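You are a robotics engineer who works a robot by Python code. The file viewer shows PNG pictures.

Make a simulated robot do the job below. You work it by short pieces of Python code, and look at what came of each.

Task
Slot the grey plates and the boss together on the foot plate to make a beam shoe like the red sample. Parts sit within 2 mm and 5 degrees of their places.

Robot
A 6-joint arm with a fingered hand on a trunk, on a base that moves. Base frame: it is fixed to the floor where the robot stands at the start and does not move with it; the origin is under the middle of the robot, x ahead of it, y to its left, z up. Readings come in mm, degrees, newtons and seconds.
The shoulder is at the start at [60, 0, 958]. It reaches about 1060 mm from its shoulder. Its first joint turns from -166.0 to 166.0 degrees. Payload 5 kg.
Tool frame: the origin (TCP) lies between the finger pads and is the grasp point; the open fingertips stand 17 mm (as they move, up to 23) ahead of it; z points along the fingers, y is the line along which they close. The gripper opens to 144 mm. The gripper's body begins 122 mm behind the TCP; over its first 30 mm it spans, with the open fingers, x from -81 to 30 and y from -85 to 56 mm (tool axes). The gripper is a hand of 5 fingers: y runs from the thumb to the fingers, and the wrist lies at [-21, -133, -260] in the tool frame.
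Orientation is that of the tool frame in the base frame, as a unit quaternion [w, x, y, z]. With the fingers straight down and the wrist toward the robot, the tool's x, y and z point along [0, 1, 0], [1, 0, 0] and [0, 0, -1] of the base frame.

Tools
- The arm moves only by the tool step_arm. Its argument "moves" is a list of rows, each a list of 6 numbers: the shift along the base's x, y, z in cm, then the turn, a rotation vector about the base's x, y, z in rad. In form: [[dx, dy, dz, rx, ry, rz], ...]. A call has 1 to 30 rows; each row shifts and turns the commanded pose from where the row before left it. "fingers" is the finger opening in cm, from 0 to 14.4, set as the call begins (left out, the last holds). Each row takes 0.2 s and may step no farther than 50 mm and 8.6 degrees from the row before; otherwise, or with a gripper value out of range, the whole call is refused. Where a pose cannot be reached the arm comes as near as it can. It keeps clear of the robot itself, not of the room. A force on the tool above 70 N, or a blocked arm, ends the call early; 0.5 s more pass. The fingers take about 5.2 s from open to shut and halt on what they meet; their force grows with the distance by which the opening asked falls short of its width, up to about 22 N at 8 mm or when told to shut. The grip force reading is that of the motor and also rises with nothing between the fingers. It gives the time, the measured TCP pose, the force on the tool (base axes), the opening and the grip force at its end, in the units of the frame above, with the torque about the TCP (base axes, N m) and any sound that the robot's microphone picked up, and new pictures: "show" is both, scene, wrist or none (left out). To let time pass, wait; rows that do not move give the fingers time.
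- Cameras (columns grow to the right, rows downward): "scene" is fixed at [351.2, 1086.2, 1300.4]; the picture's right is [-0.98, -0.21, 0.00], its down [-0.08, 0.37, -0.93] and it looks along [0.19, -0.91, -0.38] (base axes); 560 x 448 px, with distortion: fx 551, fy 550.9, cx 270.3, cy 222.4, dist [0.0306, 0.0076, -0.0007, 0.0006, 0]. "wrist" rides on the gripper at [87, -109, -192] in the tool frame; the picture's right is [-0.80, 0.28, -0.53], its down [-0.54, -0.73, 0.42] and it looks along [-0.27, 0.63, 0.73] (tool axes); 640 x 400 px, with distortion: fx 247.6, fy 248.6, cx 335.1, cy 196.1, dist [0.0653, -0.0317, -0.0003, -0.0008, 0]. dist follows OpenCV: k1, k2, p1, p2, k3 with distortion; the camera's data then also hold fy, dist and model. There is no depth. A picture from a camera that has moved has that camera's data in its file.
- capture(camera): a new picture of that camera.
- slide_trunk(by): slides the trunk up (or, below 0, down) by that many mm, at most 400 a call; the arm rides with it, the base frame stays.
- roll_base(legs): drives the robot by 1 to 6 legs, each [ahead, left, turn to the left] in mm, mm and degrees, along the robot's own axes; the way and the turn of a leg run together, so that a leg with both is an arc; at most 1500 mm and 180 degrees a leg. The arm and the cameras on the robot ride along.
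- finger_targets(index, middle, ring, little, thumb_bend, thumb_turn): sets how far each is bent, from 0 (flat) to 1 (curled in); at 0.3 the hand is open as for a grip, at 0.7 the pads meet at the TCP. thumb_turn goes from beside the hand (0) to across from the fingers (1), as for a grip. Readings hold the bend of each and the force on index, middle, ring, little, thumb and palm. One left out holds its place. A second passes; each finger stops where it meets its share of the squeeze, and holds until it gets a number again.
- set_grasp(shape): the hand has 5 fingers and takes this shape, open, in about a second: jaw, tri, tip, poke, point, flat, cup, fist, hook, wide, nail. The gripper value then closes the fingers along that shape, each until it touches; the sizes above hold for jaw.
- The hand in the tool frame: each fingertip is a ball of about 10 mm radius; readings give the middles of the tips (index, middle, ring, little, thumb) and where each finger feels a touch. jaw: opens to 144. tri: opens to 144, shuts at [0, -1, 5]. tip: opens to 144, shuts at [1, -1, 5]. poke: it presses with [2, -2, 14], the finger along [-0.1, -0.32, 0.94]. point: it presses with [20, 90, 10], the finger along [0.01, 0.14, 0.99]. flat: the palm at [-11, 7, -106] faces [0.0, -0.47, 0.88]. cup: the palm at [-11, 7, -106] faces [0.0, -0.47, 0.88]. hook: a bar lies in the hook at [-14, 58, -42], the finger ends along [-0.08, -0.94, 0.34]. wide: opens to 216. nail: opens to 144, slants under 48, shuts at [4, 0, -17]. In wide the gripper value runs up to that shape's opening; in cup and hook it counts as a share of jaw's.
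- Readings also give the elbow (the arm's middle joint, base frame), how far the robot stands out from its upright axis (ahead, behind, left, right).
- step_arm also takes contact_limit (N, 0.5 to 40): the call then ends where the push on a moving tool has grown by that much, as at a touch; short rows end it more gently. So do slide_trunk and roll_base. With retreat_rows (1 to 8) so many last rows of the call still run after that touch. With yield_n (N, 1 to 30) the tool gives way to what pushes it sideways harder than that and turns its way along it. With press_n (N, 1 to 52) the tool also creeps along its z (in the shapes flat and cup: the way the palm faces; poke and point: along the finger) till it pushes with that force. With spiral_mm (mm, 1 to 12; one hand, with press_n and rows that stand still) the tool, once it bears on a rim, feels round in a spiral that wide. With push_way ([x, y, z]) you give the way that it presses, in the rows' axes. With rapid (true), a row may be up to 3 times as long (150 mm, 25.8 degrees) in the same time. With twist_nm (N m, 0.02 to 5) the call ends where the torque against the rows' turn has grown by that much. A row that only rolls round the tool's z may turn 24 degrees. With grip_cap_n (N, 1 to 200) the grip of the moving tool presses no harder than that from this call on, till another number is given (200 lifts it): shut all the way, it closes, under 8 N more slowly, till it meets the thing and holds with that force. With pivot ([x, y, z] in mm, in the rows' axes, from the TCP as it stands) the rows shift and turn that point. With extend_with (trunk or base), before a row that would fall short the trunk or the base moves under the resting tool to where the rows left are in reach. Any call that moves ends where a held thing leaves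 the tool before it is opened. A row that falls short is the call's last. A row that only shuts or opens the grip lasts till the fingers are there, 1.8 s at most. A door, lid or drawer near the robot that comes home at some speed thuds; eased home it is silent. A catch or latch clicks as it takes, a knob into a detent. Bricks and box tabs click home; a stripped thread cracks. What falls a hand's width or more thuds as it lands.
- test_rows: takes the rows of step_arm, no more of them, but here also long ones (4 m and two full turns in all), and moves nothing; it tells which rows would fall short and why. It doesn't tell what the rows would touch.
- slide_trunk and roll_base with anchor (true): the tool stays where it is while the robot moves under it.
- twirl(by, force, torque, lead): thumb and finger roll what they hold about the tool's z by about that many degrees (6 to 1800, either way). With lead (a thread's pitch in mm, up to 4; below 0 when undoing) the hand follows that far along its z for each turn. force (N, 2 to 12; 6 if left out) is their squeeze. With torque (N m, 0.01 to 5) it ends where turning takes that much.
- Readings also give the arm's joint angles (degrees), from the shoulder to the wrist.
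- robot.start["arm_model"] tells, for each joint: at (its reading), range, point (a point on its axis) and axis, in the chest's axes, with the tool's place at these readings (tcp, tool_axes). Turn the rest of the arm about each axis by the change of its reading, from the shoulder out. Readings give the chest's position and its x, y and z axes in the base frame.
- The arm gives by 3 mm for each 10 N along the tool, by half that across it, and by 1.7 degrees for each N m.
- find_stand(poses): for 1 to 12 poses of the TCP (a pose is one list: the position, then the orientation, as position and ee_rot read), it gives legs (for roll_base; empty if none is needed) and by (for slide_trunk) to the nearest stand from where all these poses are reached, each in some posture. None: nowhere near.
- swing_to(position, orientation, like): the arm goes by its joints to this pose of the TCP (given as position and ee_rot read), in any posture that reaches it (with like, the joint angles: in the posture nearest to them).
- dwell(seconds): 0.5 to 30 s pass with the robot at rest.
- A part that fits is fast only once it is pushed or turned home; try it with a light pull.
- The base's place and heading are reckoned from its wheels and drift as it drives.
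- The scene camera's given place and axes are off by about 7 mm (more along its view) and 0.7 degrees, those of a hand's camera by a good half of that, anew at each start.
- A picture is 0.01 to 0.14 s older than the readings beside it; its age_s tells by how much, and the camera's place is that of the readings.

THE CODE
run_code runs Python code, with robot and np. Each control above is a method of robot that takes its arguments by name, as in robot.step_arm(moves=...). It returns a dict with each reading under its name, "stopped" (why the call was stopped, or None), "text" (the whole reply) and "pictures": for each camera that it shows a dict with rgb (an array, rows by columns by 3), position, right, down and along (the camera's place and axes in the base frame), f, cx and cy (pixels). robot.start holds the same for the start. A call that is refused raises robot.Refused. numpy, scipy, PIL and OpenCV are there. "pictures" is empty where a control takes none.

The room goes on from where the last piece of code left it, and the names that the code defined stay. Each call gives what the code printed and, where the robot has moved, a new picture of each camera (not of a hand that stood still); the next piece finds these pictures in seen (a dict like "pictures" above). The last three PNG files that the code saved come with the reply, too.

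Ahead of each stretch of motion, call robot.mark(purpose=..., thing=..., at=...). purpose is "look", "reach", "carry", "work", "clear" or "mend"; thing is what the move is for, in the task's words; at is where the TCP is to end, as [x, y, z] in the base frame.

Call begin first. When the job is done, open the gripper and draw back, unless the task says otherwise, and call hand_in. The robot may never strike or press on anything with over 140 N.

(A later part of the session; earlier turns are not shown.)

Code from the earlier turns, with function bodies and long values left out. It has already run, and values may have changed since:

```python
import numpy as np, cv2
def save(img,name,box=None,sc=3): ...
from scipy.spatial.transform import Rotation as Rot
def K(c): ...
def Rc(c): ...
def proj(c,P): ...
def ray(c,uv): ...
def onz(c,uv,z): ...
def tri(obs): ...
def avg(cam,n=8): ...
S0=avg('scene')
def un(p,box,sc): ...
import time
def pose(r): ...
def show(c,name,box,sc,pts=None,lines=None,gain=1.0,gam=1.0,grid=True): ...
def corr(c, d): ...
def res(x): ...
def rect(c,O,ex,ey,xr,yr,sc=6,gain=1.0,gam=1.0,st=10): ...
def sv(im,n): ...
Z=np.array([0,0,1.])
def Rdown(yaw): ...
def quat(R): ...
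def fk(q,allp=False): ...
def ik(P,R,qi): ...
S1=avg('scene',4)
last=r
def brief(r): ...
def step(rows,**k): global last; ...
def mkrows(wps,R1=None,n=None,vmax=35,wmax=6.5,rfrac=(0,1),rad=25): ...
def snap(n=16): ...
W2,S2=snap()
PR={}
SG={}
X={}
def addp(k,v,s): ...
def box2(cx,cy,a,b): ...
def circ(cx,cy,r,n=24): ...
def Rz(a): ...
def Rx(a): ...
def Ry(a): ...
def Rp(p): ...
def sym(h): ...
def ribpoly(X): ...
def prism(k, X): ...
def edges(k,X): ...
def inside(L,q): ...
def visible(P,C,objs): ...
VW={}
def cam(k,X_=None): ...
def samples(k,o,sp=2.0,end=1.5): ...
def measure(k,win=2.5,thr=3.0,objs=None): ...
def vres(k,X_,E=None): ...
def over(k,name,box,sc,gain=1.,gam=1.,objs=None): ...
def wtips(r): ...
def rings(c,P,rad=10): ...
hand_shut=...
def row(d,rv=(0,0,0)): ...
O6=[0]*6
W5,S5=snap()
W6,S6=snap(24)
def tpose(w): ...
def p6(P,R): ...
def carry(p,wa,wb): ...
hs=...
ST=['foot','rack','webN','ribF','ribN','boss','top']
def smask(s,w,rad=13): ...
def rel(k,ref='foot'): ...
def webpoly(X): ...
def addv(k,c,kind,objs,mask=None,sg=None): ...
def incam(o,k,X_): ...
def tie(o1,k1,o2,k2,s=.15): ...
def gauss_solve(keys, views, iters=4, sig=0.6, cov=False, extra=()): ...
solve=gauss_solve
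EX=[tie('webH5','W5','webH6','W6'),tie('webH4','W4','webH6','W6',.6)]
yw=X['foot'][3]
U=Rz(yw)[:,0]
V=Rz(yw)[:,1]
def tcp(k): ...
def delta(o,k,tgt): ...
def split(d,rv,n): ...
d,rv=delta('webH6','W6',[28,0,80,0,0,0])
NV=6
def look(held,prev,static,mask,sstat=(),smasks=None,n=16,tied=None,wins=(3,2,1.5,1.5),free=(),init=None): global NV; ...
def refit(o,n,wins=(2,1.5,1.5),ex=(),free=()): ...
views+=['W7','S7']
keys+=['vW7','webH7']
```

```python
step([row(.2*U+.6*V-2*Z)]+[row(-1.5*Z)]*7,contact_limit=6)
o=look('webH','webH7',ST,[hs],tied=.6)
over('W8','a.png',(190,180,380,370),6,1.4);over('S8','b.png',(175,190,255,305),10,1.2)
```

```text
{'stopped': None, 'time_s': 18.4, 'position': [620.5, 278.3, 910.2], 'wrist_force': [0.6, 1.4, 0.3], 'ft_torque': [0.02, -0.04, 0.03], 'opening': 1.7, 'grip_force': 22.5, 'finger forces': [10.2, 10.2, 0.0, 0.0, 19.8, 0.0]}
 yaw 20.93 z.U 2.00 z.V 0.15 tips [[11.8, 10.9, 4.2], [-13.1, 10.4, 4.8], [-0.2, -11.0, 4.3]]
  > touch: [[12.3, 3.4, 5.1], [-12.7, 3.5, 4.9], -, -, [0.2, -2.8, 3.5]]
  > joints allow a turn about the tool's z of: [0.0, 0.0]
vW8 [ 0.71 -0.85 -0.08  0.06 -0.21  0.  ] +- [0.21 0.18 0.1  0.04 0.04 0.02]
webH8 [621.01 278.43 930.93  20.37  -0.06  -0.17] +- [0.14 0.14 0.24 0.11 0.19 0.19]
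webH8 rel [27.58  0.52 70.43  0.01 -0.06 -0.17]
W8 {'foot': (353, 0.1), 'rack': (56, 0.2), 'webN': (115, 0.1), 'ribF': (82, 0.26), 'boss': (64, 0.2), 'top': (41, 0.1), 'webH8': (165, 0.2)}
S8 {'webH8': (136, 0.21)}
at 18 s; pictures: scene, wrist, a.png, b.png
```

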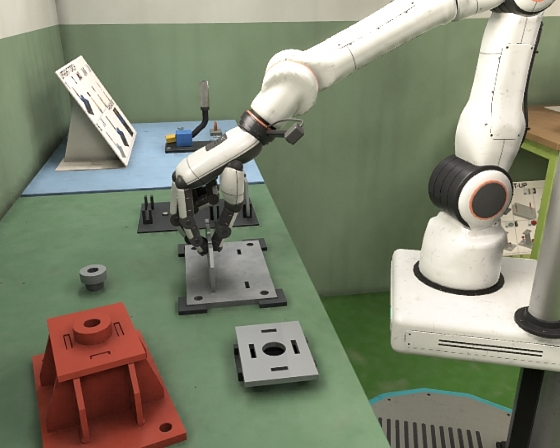

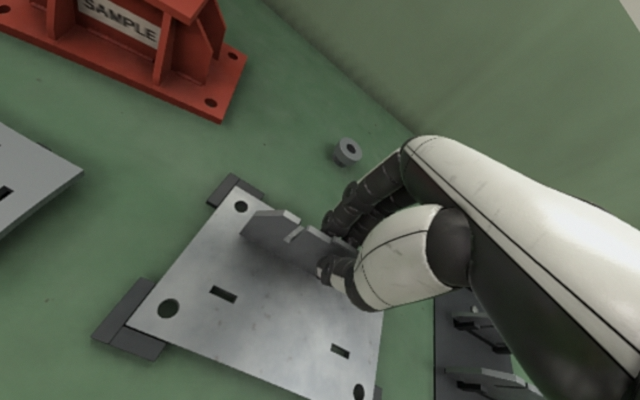

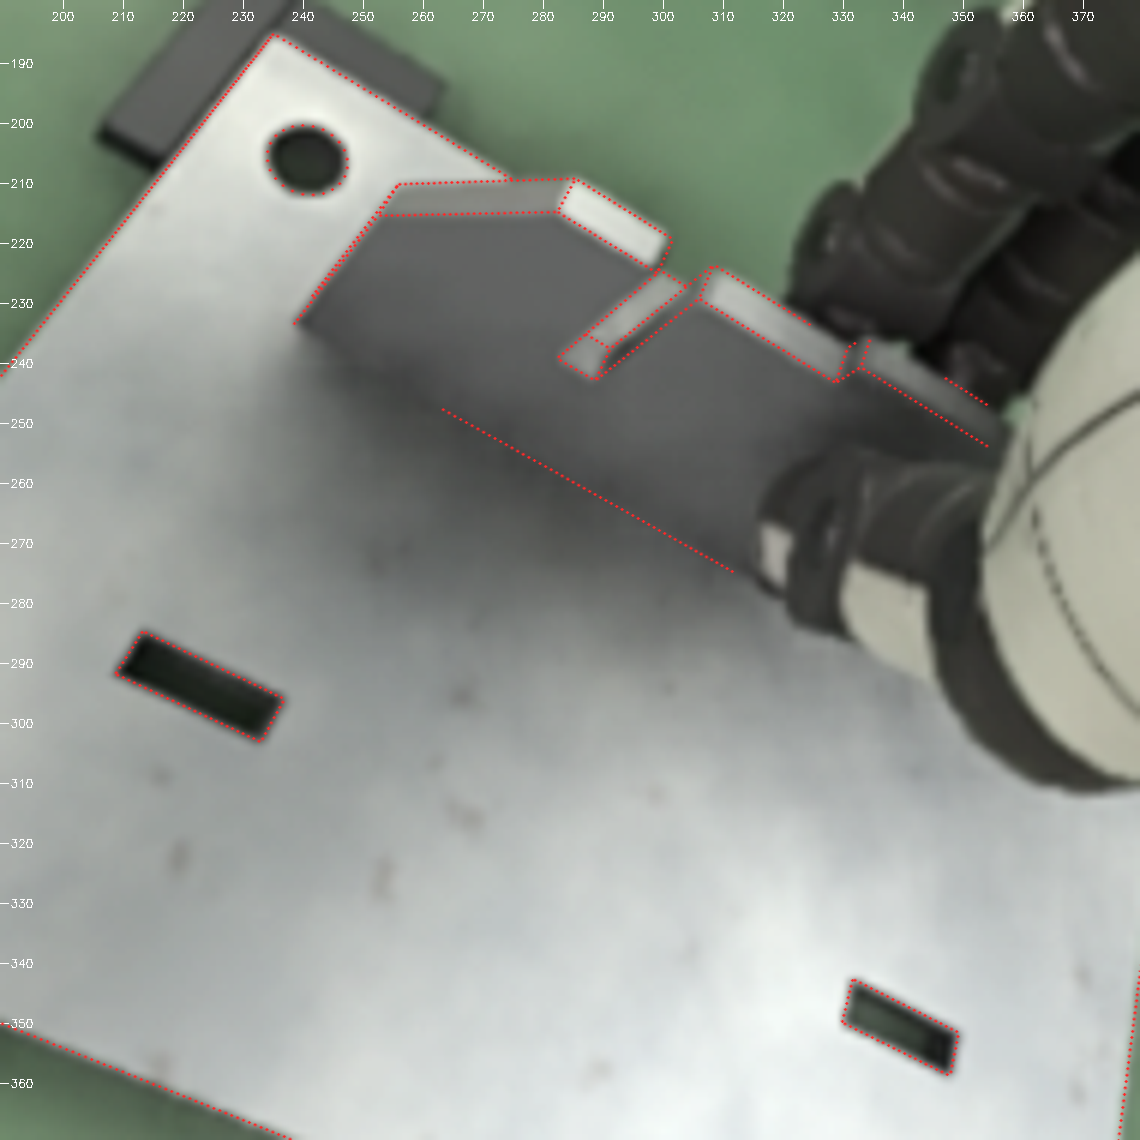

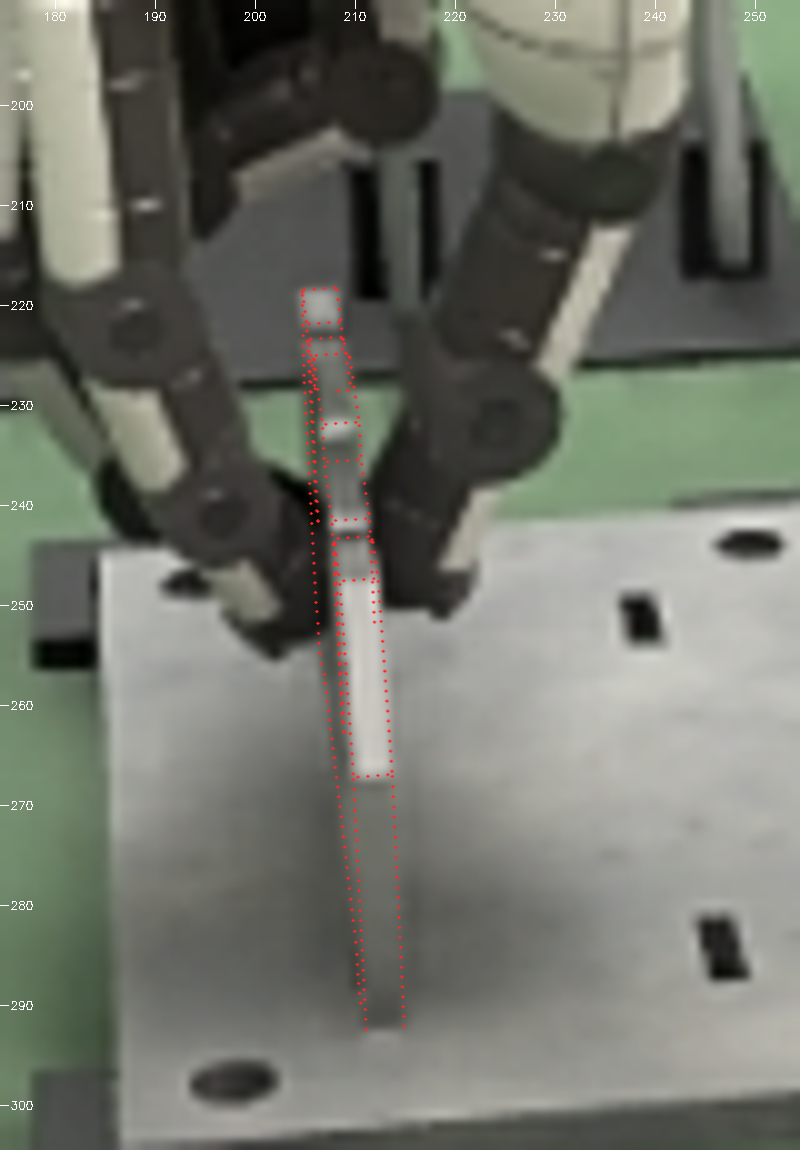

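```python
robot.mark(purpose='work',thing='far long grey plate',at=[620.5,278.3,909])
step([row(-1.5*Z),O6,O6])
robot.mark(purpose='clear',thing='far long grey plate',at=[620.5,278.3,975])
step([row(1.2*Z)]+[O6]*4,fingers=2.2)
o=look('webH','webH8',ST,[hand_shut],init=X['webH8'])
```

```text
{'stopped': None, 'time_s': 19.1, 'position': [620.5, 278.3, 910.0], 'wrist_force': [0.7, 0.3, 4.8], 'ft_torque': [-0.01, 0.02, 0.01], 'opening': 1.7, 'grip_force': 21.7, 'finger forces': [10.6, 10.6, 0.0, 0.1, 20.4, 0.0]}
 yaw 20.93 z.U 2.09 z.V 0.21 tips [[11.8, 10.9, 4.2], [-13.1, 10.4, 4.8], [-0.2, -11.0, 4.3]]
  > mean force: [0.26, 0.89, 4.91]
  > touch: [[11.3, 2.4, 4.8], [-13.3, 3.6, 5.0], -, -, [0.4, -2.8, 4.1]]
  > joints allow a turn about the tool's z of: [0.0, 0.0]
{'stopped': None, 'time_s': 20.6, 'position': [619.8, 279.6, 906.6], 'wrist_force': [0.6, 1.2, -1.1], 'ft_torque': [0.0, 0.01, 0.01], 'opening': 21.1, 'grip_force': 0.1, 'finger forces': [0.0, 0.1, 0.0, 0.0, 0.1, 0.0]}
 yaw 20.87 z.U 2.07 z.V 0.05 tips [[11.9, 21.3, 5.7], [-12.2, 20.7, 6.3], [0.3, -22.3, 3.1]]
  > mean force: [0.21, 0.33, 0.65]
  > joints allow a turn about the tool's z of: [0.0, 0.0]
vW9 [ 0.68 -0.07  0.62  0.01 -0.02 -0.  ] +- [0.31 0.27 0.11 0.05 0.06 0.04]
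webH9 [621.03 278.41 930.63  20.4   -0.15  -0.1 ] +- [0.16 0.17 0.31 0.12 0.27 0.24]
webH9 rel [27.59  0.49 70.14  0.04 -0.15 -0.1 ]
W9 {'foot': (313, 0.1), 'boss': (64, 0.2), 'top': (38, 0.1), 'webH9': (112, 0.2)}
S9 {'webH9': (124, 0.2)}
at 21 s; pictures: scene, wrist
```

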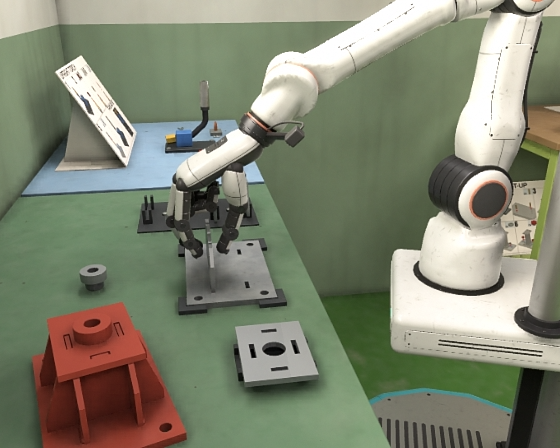

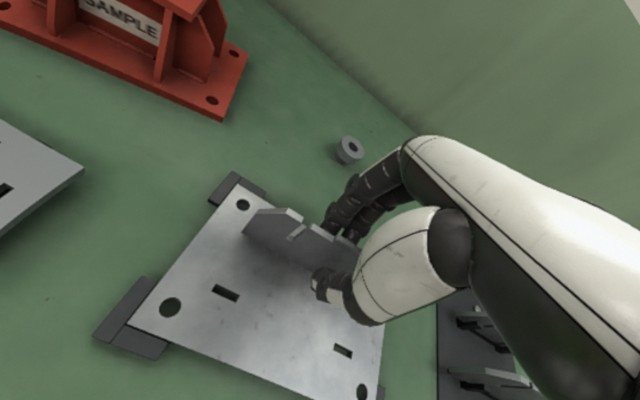

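```python
ims=[]
for n_ in (8,9):
    p,R=tcp('W%d'%n_)
    ims.append(np.hstack([rect(cam('S%d'%n_),p+R[:,0]*xx,-R[:,1],-R[:,2],(-90,50),(-25,80),5,gam=.6) for xx in(-13,12)]))
sv(np.vstack(ims),'a.png')
ims=[]
for k,s in (('W5',S5),('W2',S2)):
    p,R=tcp(k)
    ims.append(np.hstack([rect(corr(s,X['dS']),p+R[:,0]*xx,-R[:,1],-R[:,2],(-90,50),(-25,80),5,gam=.6) for xx in(-13,12)]))
sv(np.vstack(ims),'b.png')
```

```text
at 21 s; pictures: a.png, b.png
```

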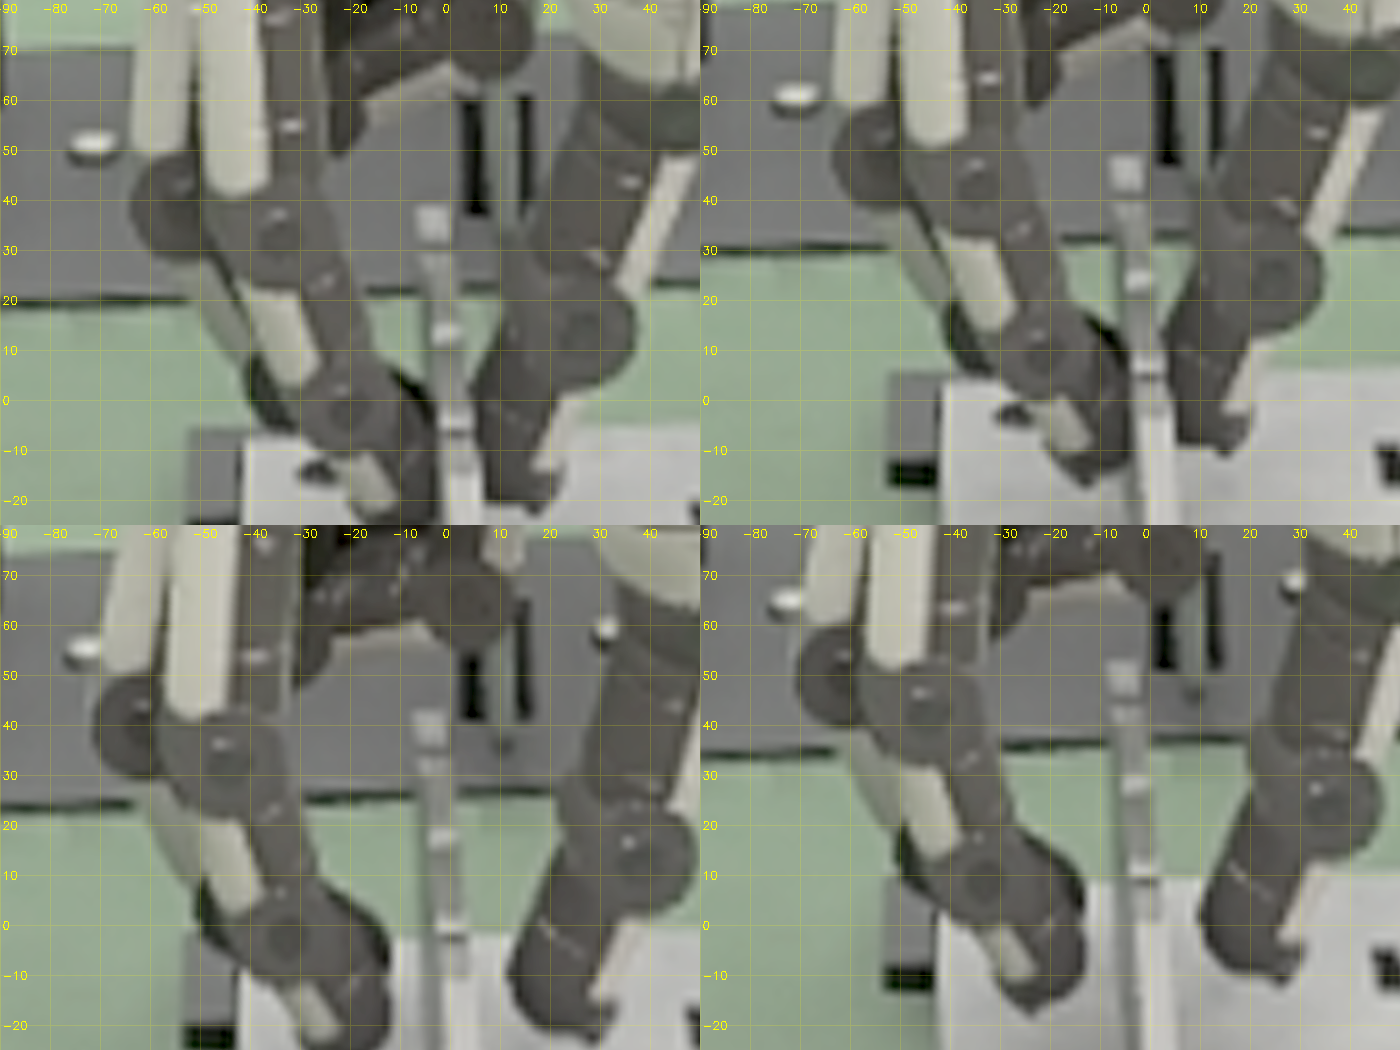

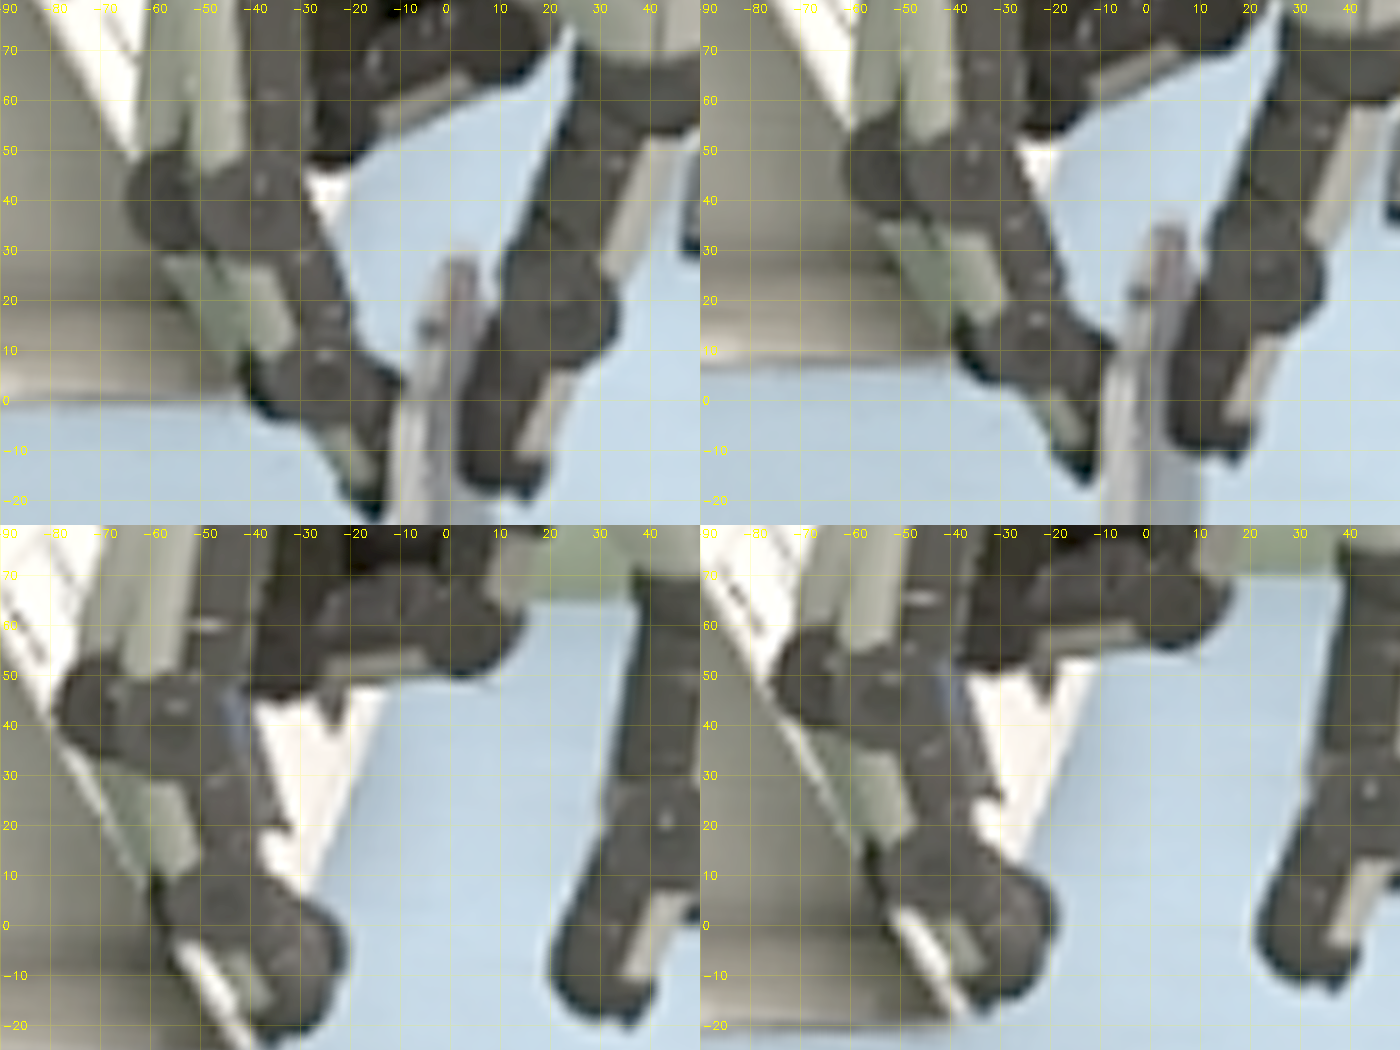

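```python
addp('webA',X['webH9'],[5,5,5,3,3,3])
def cur():
    p1,R1=tcp('W%d'%NV);return p1,R1
def mkrows(wps,R1=None,n=None,vmax=35,wmax=6.5,rfrac=(0,1),rad=25,start=None):
    p0,R0=start if start is not None else (cur() if VW['W%d'%NV]['c']['r'] is last else pose(last));W=[p0]+[np.array(w,float) for w in wps]
    path=[W[0]]
    for i in range(1,len(W)-1):
        a,b_,c=W[i-1],W[i],W[i+1];ra=min(rad,np.linalg.norm(b_-a)/2);rc=min(rad,np.linalg.norm(c-b_)/2)
        A=b_+(a-b_)/np.linalg.norm(a-b_)*ra;C=b_+(c-b_)/np.linalg.norm(c-b_)*rc
        path+=[(1-t)**2*A+2*t*(1-t)*b_+t*t*C for t in np.linspace(0,1,12)]
    path=np.array(path+[W[-1]]);s=np.r_[0,np.cumsum(np.linalg.norm(np.diff(path,axis=0),axis=1))]
    rv=np.zeros(3) if R1 is None else Rot.from_matrix(R1@R0.T).as_rotvec()
    if n is None:n=int(min(30,max(2,np.ceil(1.5*s[-1]/vmax),np.ceil(1.5*np.degrees(np.linalg.norm(rv))/wmax/(rfrac[1]-rfrac[0])))))
    t=np.linspace(0,1,n+1);u=3*t*t-2*t**3
    P=np.array([np.interp(u*s[-1],s,path[:,i]) for i in range(3)]).T
    w=np.clip((u-rfrac[0])/(rfrac[1]-rfrac[0]),0,1)
    return np.c_[np.diff(P,axis=0)/10,np.outer(np.diff(w),rv)]
def Rg(yaw,lean=2.0): return Rz(yaw)@Ry(-lean)@Rdown(0)
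G=X['webN'][:3]+[0,0,-6]+.3*U
p,R=cur()
robot.mark(purpose='reach',thing='second long grey plate',at=G.tolist())
step(mkrows([np.r_[p[:2],995],np.r_[G[:2],995],G],Rg(20.8),rad=35,n=17,rfrac=(.15,.85)))
def lookfree(static,mask,free=(),sstat=(),n=16,wins=(3,2,1.5),smasks=None):
    global NV
    w,s=snap(n);NV+=1;kw='W%d'%NV;ks='S%d'%NV
    addv(kw,w,'dW',list(static),mask);addv(ks,s,'dS',list(sstat),smasks);VW[ks]['occ']=list(static)
    for i,win in enumerate(wins):
        measure(kw,win);measure(ks,win);solve(['v'+kw]+list(free),[kw,ks],cov=(i==len(wins)-1))
    for k in(kw,ks):print(k,{o_:(len(a),round(float(np.median(abs(a))),2)) for o_,a in vres(k,X).items()})
lookfree(ST+['webA'],[hand_shut])
p,R=cur();print(R.T@(X['webN'][:3]-p))
```

```text
{'stopped': None, 'time_s': 24.5, 'position': [702.3, -1.5, 927.1], 'wrist_force': [-0.9, -1.2, 0.4], 'ft_torque': [0.03, 0.01, 0.01], 'opening': 21.2, 'grip_force': 0.0, 'finger forces': [0.0, 0.1, 0.2, 0.1, 0.1, 0.0]}
 yaw 20.87 z.U 1.93 z.V 0.24 tips [[11.9, 21.3, 5.7], [-12.2, 20.7, 6.3], [0.3, -22.3, 3.1]]
  > joints allow a turn about the tool's z of: [20.0, -90.0]
vW10 [-0.58  0.78  0.09 -0.01  0.07 -0.04] +- [0.15 0.12 0.1  0.02 0.03 0.02]
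W10 {'foot': (258, 0.1), 'rack': (239, 0.1), 'webN': (181, 0.28), 'ribF': (109, 0.18), 'ribN': (264, 0.2), 'boss': (45, 0.21), 'webA': (206, 0.51)}
S10 {}
[ 0.56  0.04 -5.69]
at 24 s; pictures: scene, wrist
```

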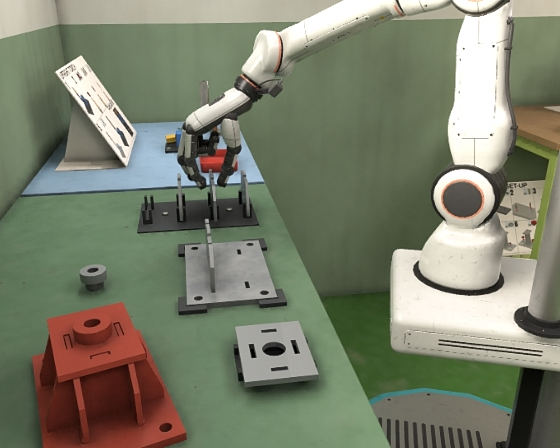

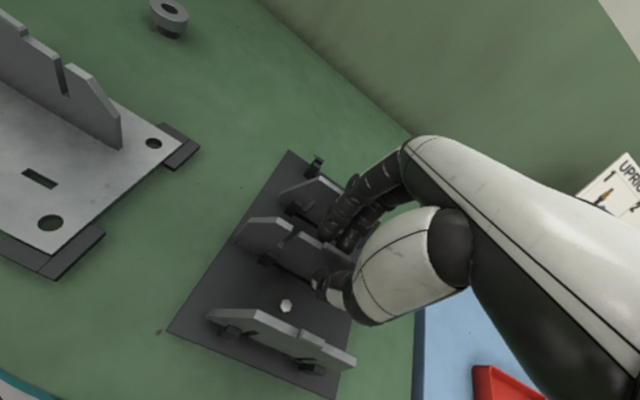

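```python
step([O6]*6,fingers=0)
assert last['finger forces'][4]>12 and min(last['finger forces'][:2])>5
T=X['foot'][:3]-28*U
robot.mark(purpose='carry',thing='second long grey plate',at=[T[0],T[1],925])
p,R=cur();H=T+[0,0,80]-.5*V
step(mkrows([p+[0,0,65],np.r_[H[:2],p[2]+55],H],n=18,rad=30,start=(p,R)))
ST=['foot','rack','ribF','ribN','boss','top','webA']
o=look('webH','webN',ST,[hs])
over('W%d'%NV,'a.png',(190,160,380,370),6,1.4);over('S%d'%NV,'b.png',(185,185,275,305),10,1.2)
```

```text
{'stopped': None, 'time_s': 27.6, 'position': [701.4, 0.1, 927.9], 'wrist_force': [0.6, -2.0, -0.2], 'ft_torque': [-0.01, 0.07, 0.0], 'opening': 0.2, 'grip_force': 22.3, 'finger forces': [9.8, 11.4, 0.0, 0.0, 22.3, 0.0]}
 yaw 20.87 z.U 2.00 z.V 0.15 tips [[12.2, 10.2, 6.4], [-13.9, 9.3, 5.8], [0.3, -11.9, 3.9]]
  > mean force: [0.1, -0.41, 0.07]
  > touch: [[12.4, 2.8, 5.0], [-13.3, 2.0, 5.2], -, -, [-0.2, -4.4, 4.5]]
  > joints allow a turn about the tool's z of: [20.0, -90.0]
{'stopped': None, 'time_s': 32.2, 'position': [569.7, 259.4, 941.3], 'wrist_force': [-0.1, 0.4, -5.4], 'ft_torque': [0.02, 0.01, 0.02], 'opening': 0.1, 'grip_force': 22.5, 'finger forces': [10.4, 11.4, 0.0, 0.0, 21.7, 0.1]}
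 yaw 20.87 z.U 1.91 z.V 0.08 tips [[12.0, 10.0, 4.9], [-12.2, 9.8, 6.2], [0.3, -11.9, 3.9]]
  > touch: [[11.6, 1.5, 4.0], [-11.7, 2.3, 5.2], -, -, [-0.4, -4.7, 4.8]]
  > joints allow a turn about the tool's z of: [0.0, 0.0]
vW11 [ 1.17  0.1   0.79  0.1  -0.03  0.08] +- [0.23 0.22 0.12 0.04 0.04 0.02]
webH11 [569.65 259.63 947.29  19.18   0.4    0.03] +- [0.16 0.16 0.25 0.1  0.12 0.2 ]
webH11 rel [-27.11   0.77  86.79  -1.19   0.4    0.03]
W11 {'foot': (295, 0.1), 'rack': (67, 0.3), 'ribF': (26, 0.21), 'ribN': (46, 0.13), 'boss': (64, 0.2), 'top': (168, 0.1), 'webA': (106, 0.2), 'webH11': (201, 0.13)}
S11 {'webH11': (137, 0.21)}
at 32 s; pictures: scene, wrist, a.png, b.png
```

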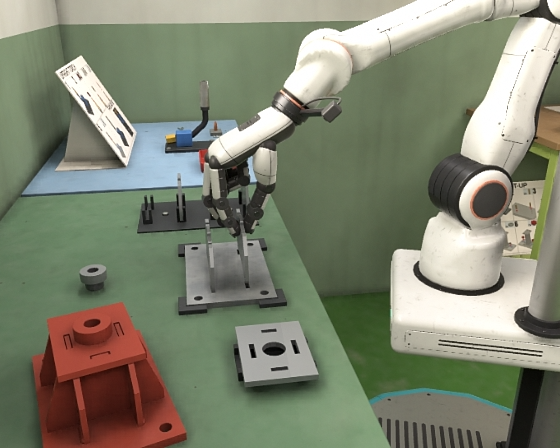

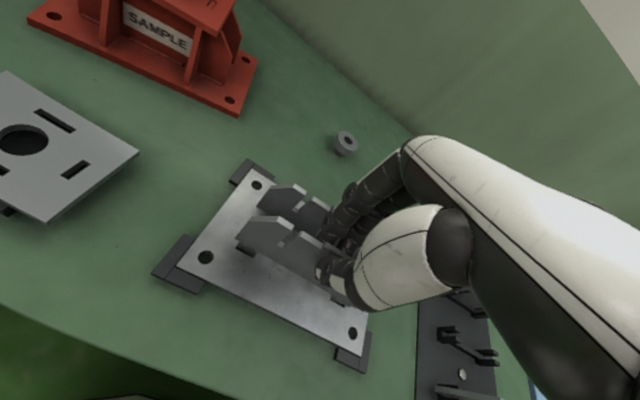

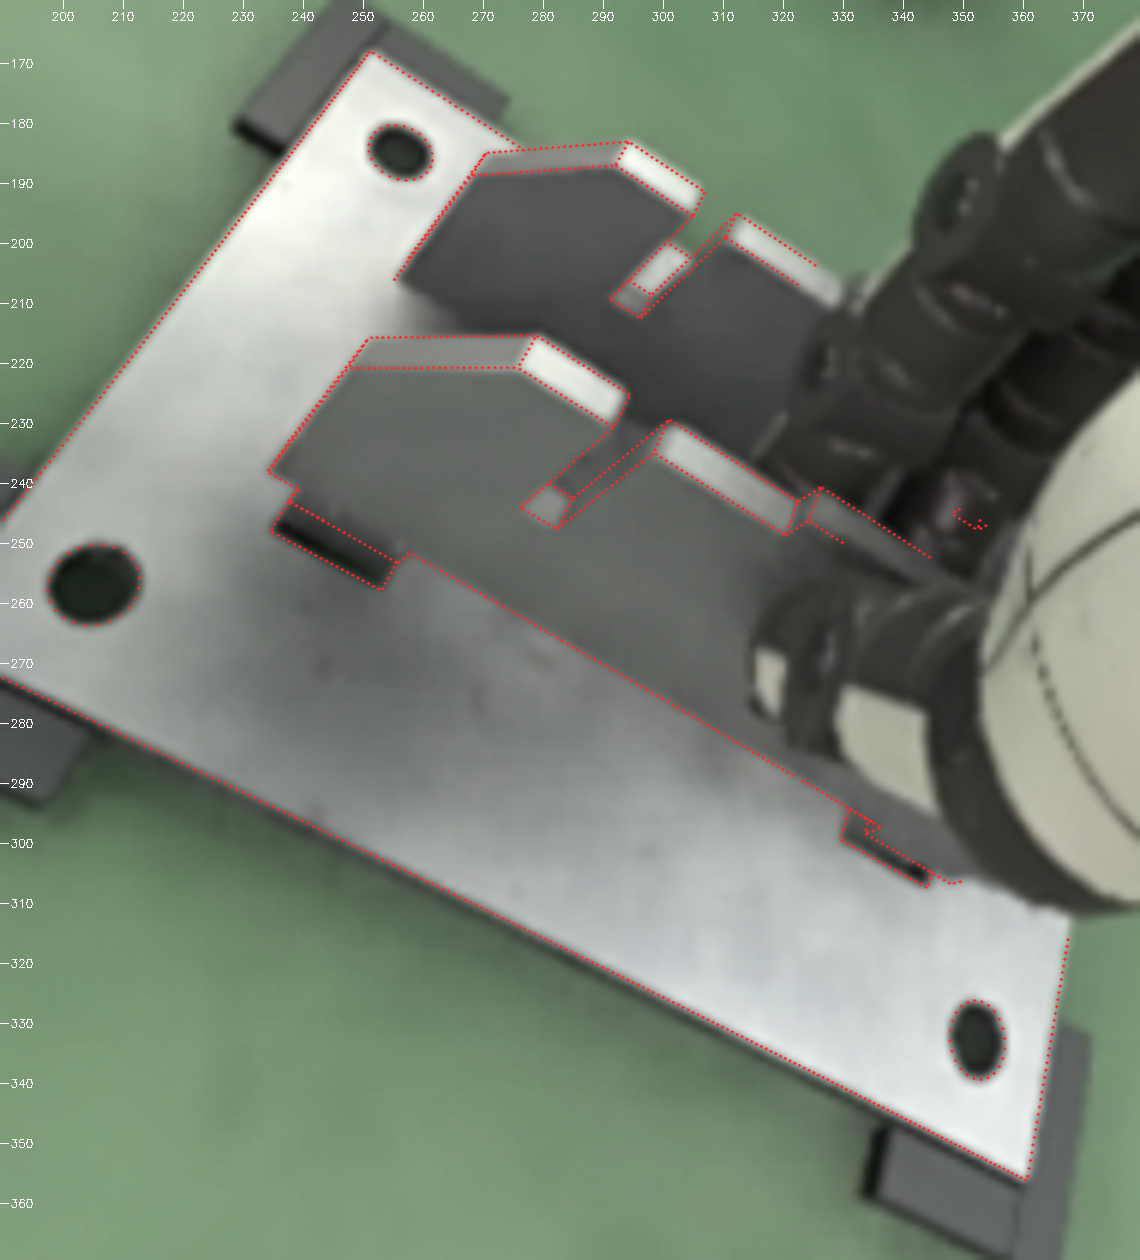

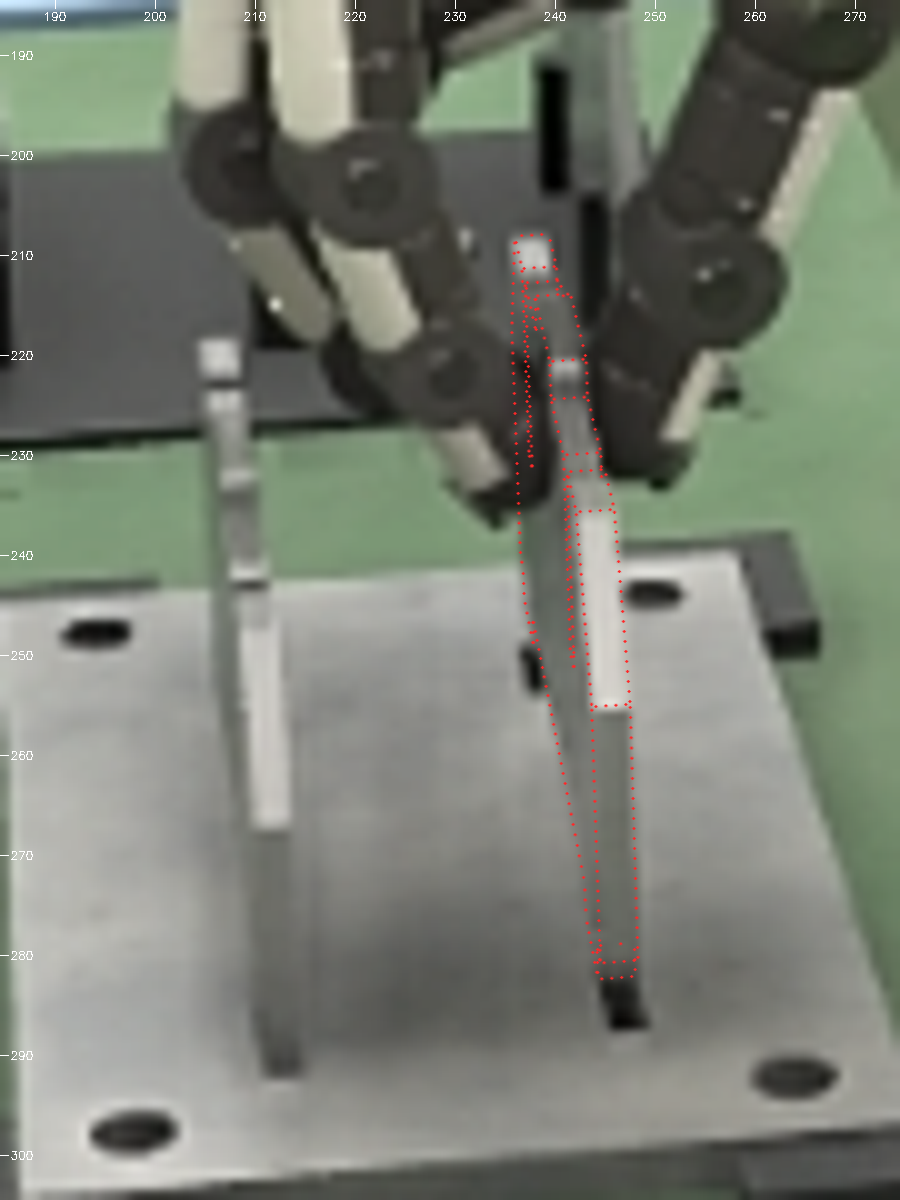

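```python
VW['S11']['mask']=[[(225,205),(239,216),(241,238),(225,238)]]
VW['S10']['objs']=['webA'];VW['S11']['objs'].append('webA')
views+=['W10','S10','W11','S11'];keys+=['vW10','vW11','webA','webH11']
t=time.time()
for it in range(2):
    for k in views:measure(k,1.5)
    solve(keys,views,extra=EX,cov=['dS','dW','foot','top','webd','tabd','footd'] if it else False);print(rel('webA'),rel('webH11'))
print(time.time()-t)
yw=X['foot'][3];U=Rz(yw)[:,0];V=Rz(yw)[:,1]
d,rv=delta('webH11','W11',[-28,0,79,0,0,0]);print(d,np.degrees(rv))
step(split(d,rv,3))
o=look('webH','webH11',ST,[hs],tied=.2,smasks=[[(225,210),(239,221),(241,243),(225,243)]])
over('W%d'%NV,'a.png',(210,190,370,330),7,1.4)
```

```text
[27.88 -0.03 70.14  0.2  -0.23  0.06] [-27.05   0.46  86.76  -1.1    0.44   0.15]
dS [ 0.39  2.26  0.2  -0.41  0.47  0.45] +- [1.84 1.09 1.82 0.05 0.09 0.06]
dW [ 1.15 -6.92 -0.03 -0.03  0.12  0.26] +- [0.53 0.64 0.96 0.08 0.07 0.08]
footd [ 70.22 110.09  27.99  62.9    3.14  11.1   52.05  92.93   6.69] +- [0.11 0.16 0.06 0.12 0.04 0.08 0.09 0.14 0.03]
webd [79.64 61.44 44.75 41.84  3.42 14.9   6.55 70.5  35.39  3.01] +- [0.15 0.16 0.2  0.1  0.05 0.16 0.11 0.23 0.22 0.01]
foot [595.01 268.48 860.27  20.36] +- [0.68 0.61 0.85 0.09]
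top [466.4  499.78 873.52  20.27] +- [0.96 0.91 0.88 0.12]
tabd [10.85  6.23] +- [0.29 0.28]
[27.93 -0.08 70.06  0.23 -0.22  0.14] [-27.09   0.5   86.87  -1.13   0.43   0.12]
9.625675201416016
[-0.62 -0.77 -7.87] [ 0.03 -0.44  1.13]
{'stopped': None, 'time_s': 33.0, 'position': [569.3, 259.0, 931.1], 'wrist_force': [0.2, 0.0, -4.8], 'ft_torque': [-0.06, 0.03, 0.01], 'opening': 0.1, 'grip_force': 22.2, 'finger forces': [10.4, 11.4, 0.0, 0.1, 21.6, 0.1]}
 yaw 22.02 z.U 2.45 z.V -0.08 tips [[12.0, 10.0, 4.9], [-12.2, 9.8, 6.2], [0.3, -11.9, 3.9]]
  > touch: [[11.4, 2.4, 5.1], [-11.7, 2.5, 4.8], -, -, [0.4, -4.6, 5.5]]
  > joints allow a turn about the tool's z of: [0.0, 0.0]
vW12 [ 0.93 -0.34 -0.94 -0.03 -0.14  0.04] +- [0.22 0.21 0.1  0.04 0.04 0.02]
webH12 [568.37 258.36 938.63  20.31   0.01   0.  ] +- [0.12 0.12 0.17 0.09 0.12 0.13]
webH12 rel [-28.5   -0.23  78.36  -0.05   0.01   0.  ]
W12 {'foot': (294, 0.1), 'rack': (66, 0.2), 'ribF': (35, 0.19), 'ribN': (22, 0.19), 'boss': (64, 0.2), 'top': (168, 0.1), 'webA': (100, 0.2), 'webH12': (193, 0.12)}
S12 {'webH12': (112, 0.27)}
at 33 s; pictures: scene, wrist, a.png
```

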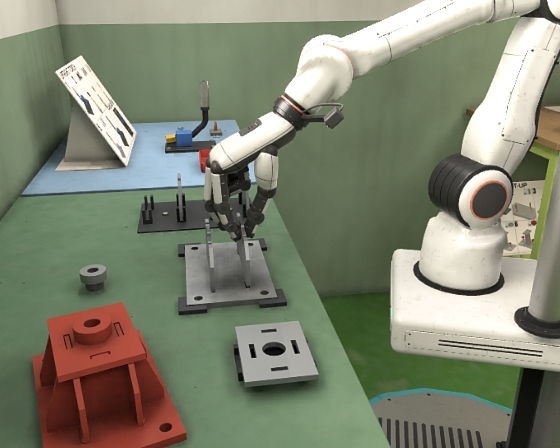

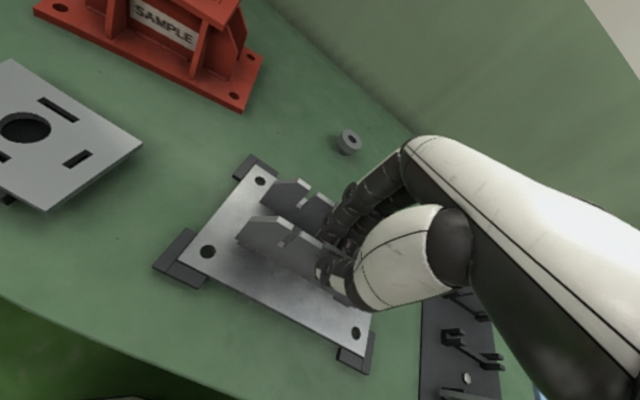

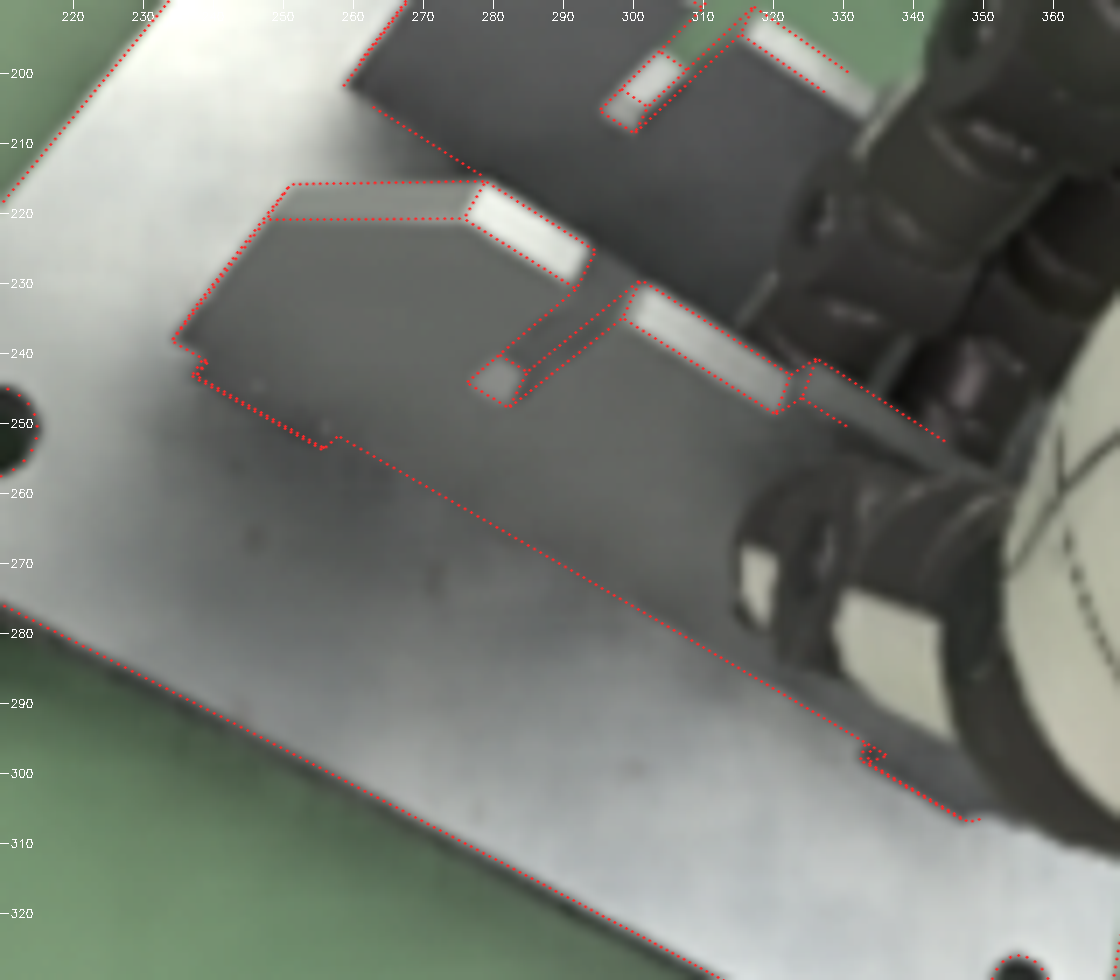

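```python
step([row(.55*U+.2*V-.5*Z)]+[row(-1.5*Z)]*7,contact_limit=8)
o=look('webH','webH12',ST,[hs],tied=.6,smasks=[[(225,215),(239,226),(241,248),(225,248)]])
over('S%d'%NV,'b.png',(185,185,275,305),10,1.2)
```

```text
{'stopped': None, 'time_s': 34.9, 'position': [569.8, 259.9, 923.9], 'wrist_force': [-0.5, 0.3, 2.6], 'ft_torque': [0.04, 0.04, -0.04], 'opening': 0.1, 'grip_force': 22.0, 'finger forces': [10.8, 11.9, 0.0, 0.1, 23.3, 0.0]}
 yaw 22.02 z.U 2.45 z.V -0.08 tips [[12.0, 10.0, 4.9], [-12.3, 8.8, 4.5], [0.3, -11.9, 3.9]]
  > touch: [[11.8, 2.0, 5.2], [-11.7, 2.7, 4.7], -, -, [0.8, -4.7, 4.4]]
  > joints allow a turn about the tool's z of: [0.0, 0.0]
vW13 [ 0.66  1.32 -0.57 -0.08 -0.12  0.1 ] +- [0.22 0.2  0.11 0.04 0.04 0.02]
webH13 [569.08 258.78 930.97  20.36   0.2    0.06] +- [0.16 0.14 0.22 0.12 0.14 0.18]
webH13 rel [-27.68  -0.07  70.7    0.     0.2    0.06]
W13 {'foot': (293, 0.1), 'rack': (62, 0.21), 'ribF': (25, 0.18), 'ribN': (16, 0.19), 'boss': (64, 0.2), 'top': (168, 0.1), 'webA': (108, 0.2), 'webH13': (173, 0.1)}
S13 {'webH13': (108, 0.22)}
at 35 s; pictures: scene, wrist, b.png
```

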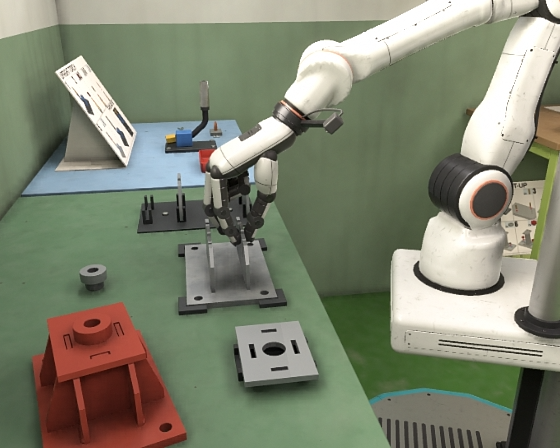

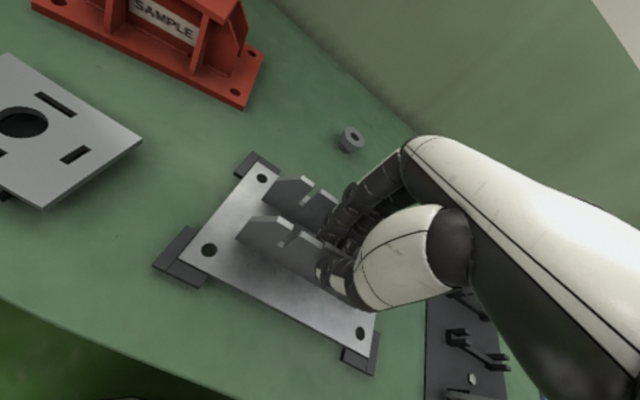

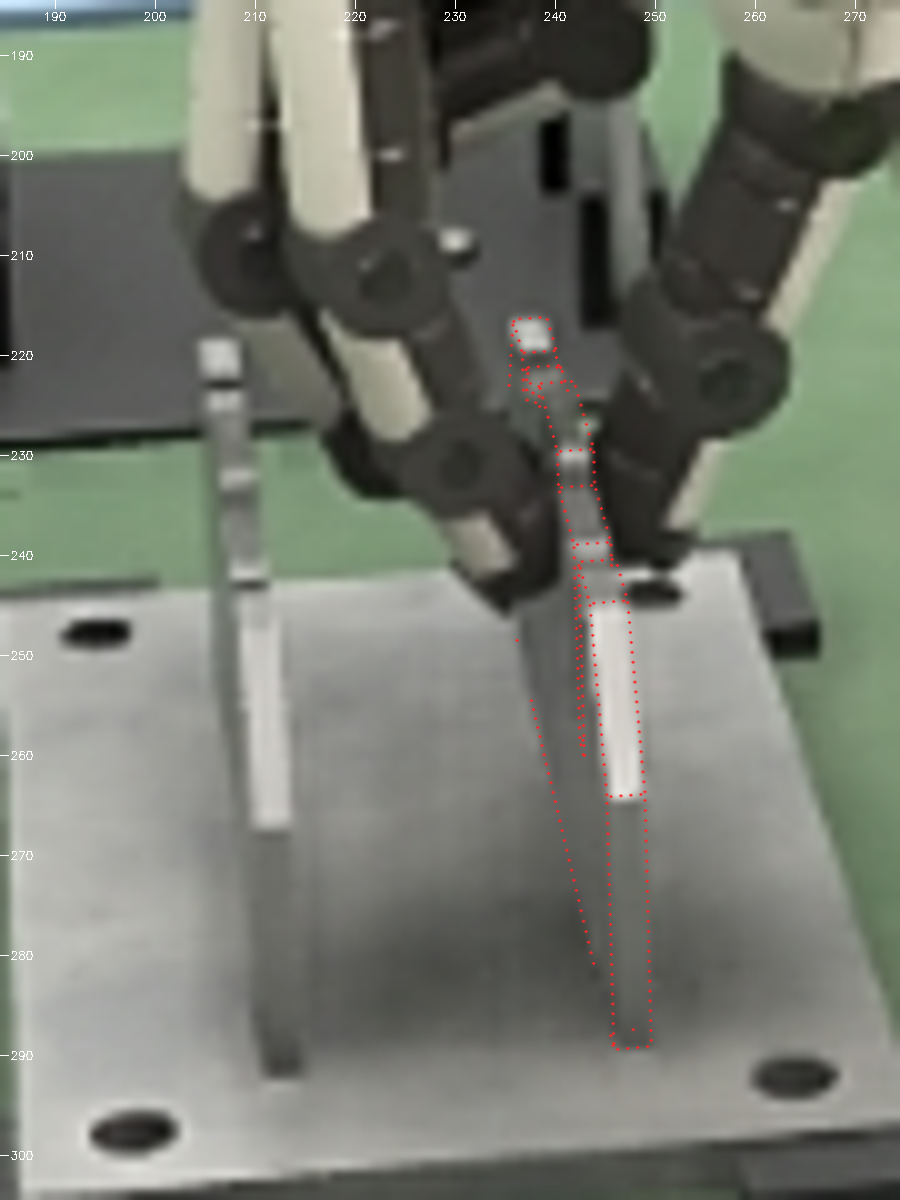

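```python
print(tcp('W8')[0],tcp('W9')[0],cur()[0])
robot.mark(purpose='clear',thing='second long grey plate',at=[569,259,985])
step([row(.8*Z),O6,O6,row(1*Z-.5*U)],fingers=1.3)
o=look('webH','webH13',ST,[hand_shut],init=X['webH13'],smasks=[[(225,215),(239,226),(241,248),(225,248)]])
print(cur()[0])
over('S%d'%NV,'b.png',(185,185,275,305),10,1.2,objs=[o,'webA'])
```

```text
[620.48 277.93 911.28] [619.72 278.33 907.42] [569.76 258.66 924.67]
{'stopped': None, 'time_s': 37.9, 'position': [569.1, 258.2, 923.4], 'wrist_force': [0.0, 0.7, 0.5], 'ft_torque': [0.0, 0.04, 0.02], 'opening': 12.3, 'grip_force': 0.0, 'finger forces': [0.0, 0.0, 0.1, 0.0, 0.0, 0.1]}
 yaw 21.86 z.U 2.36 z.V -0.15 tips [[11.5, 17.4, 5.4], [-11.9, 17.4, 5.3], [0.0, -17.9, 4.8]]
  > joints allow a turn about the tool's z of: [0.0, 0.0]
vW14 [ 0.62  1.52 -0.88 -0.09 -0.07  0.1 ] +- [0.28 0.25 0.13 0.05 0.05 0.02]
webH14 [568.59 258.27 930.89  20.34  -0.09   0.03] +- [0.17 0.16 0.26 0.13 0.19 0.21]
webH14 rel [-28.32  -0.39  70.62  -0.01  -0.09   0.03]
W14 {'foot': (272, 0.1), 'boss': (64, 0.2), 'top': (167, 0.1), 'webA': (117, 0.2), 'webH14': (177, 0.12)}
S14 {'webH14': (110, 0.15)}
[568.74 258.31 924.38]
at 38 s; pictures: scene, wrist, b.png
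```

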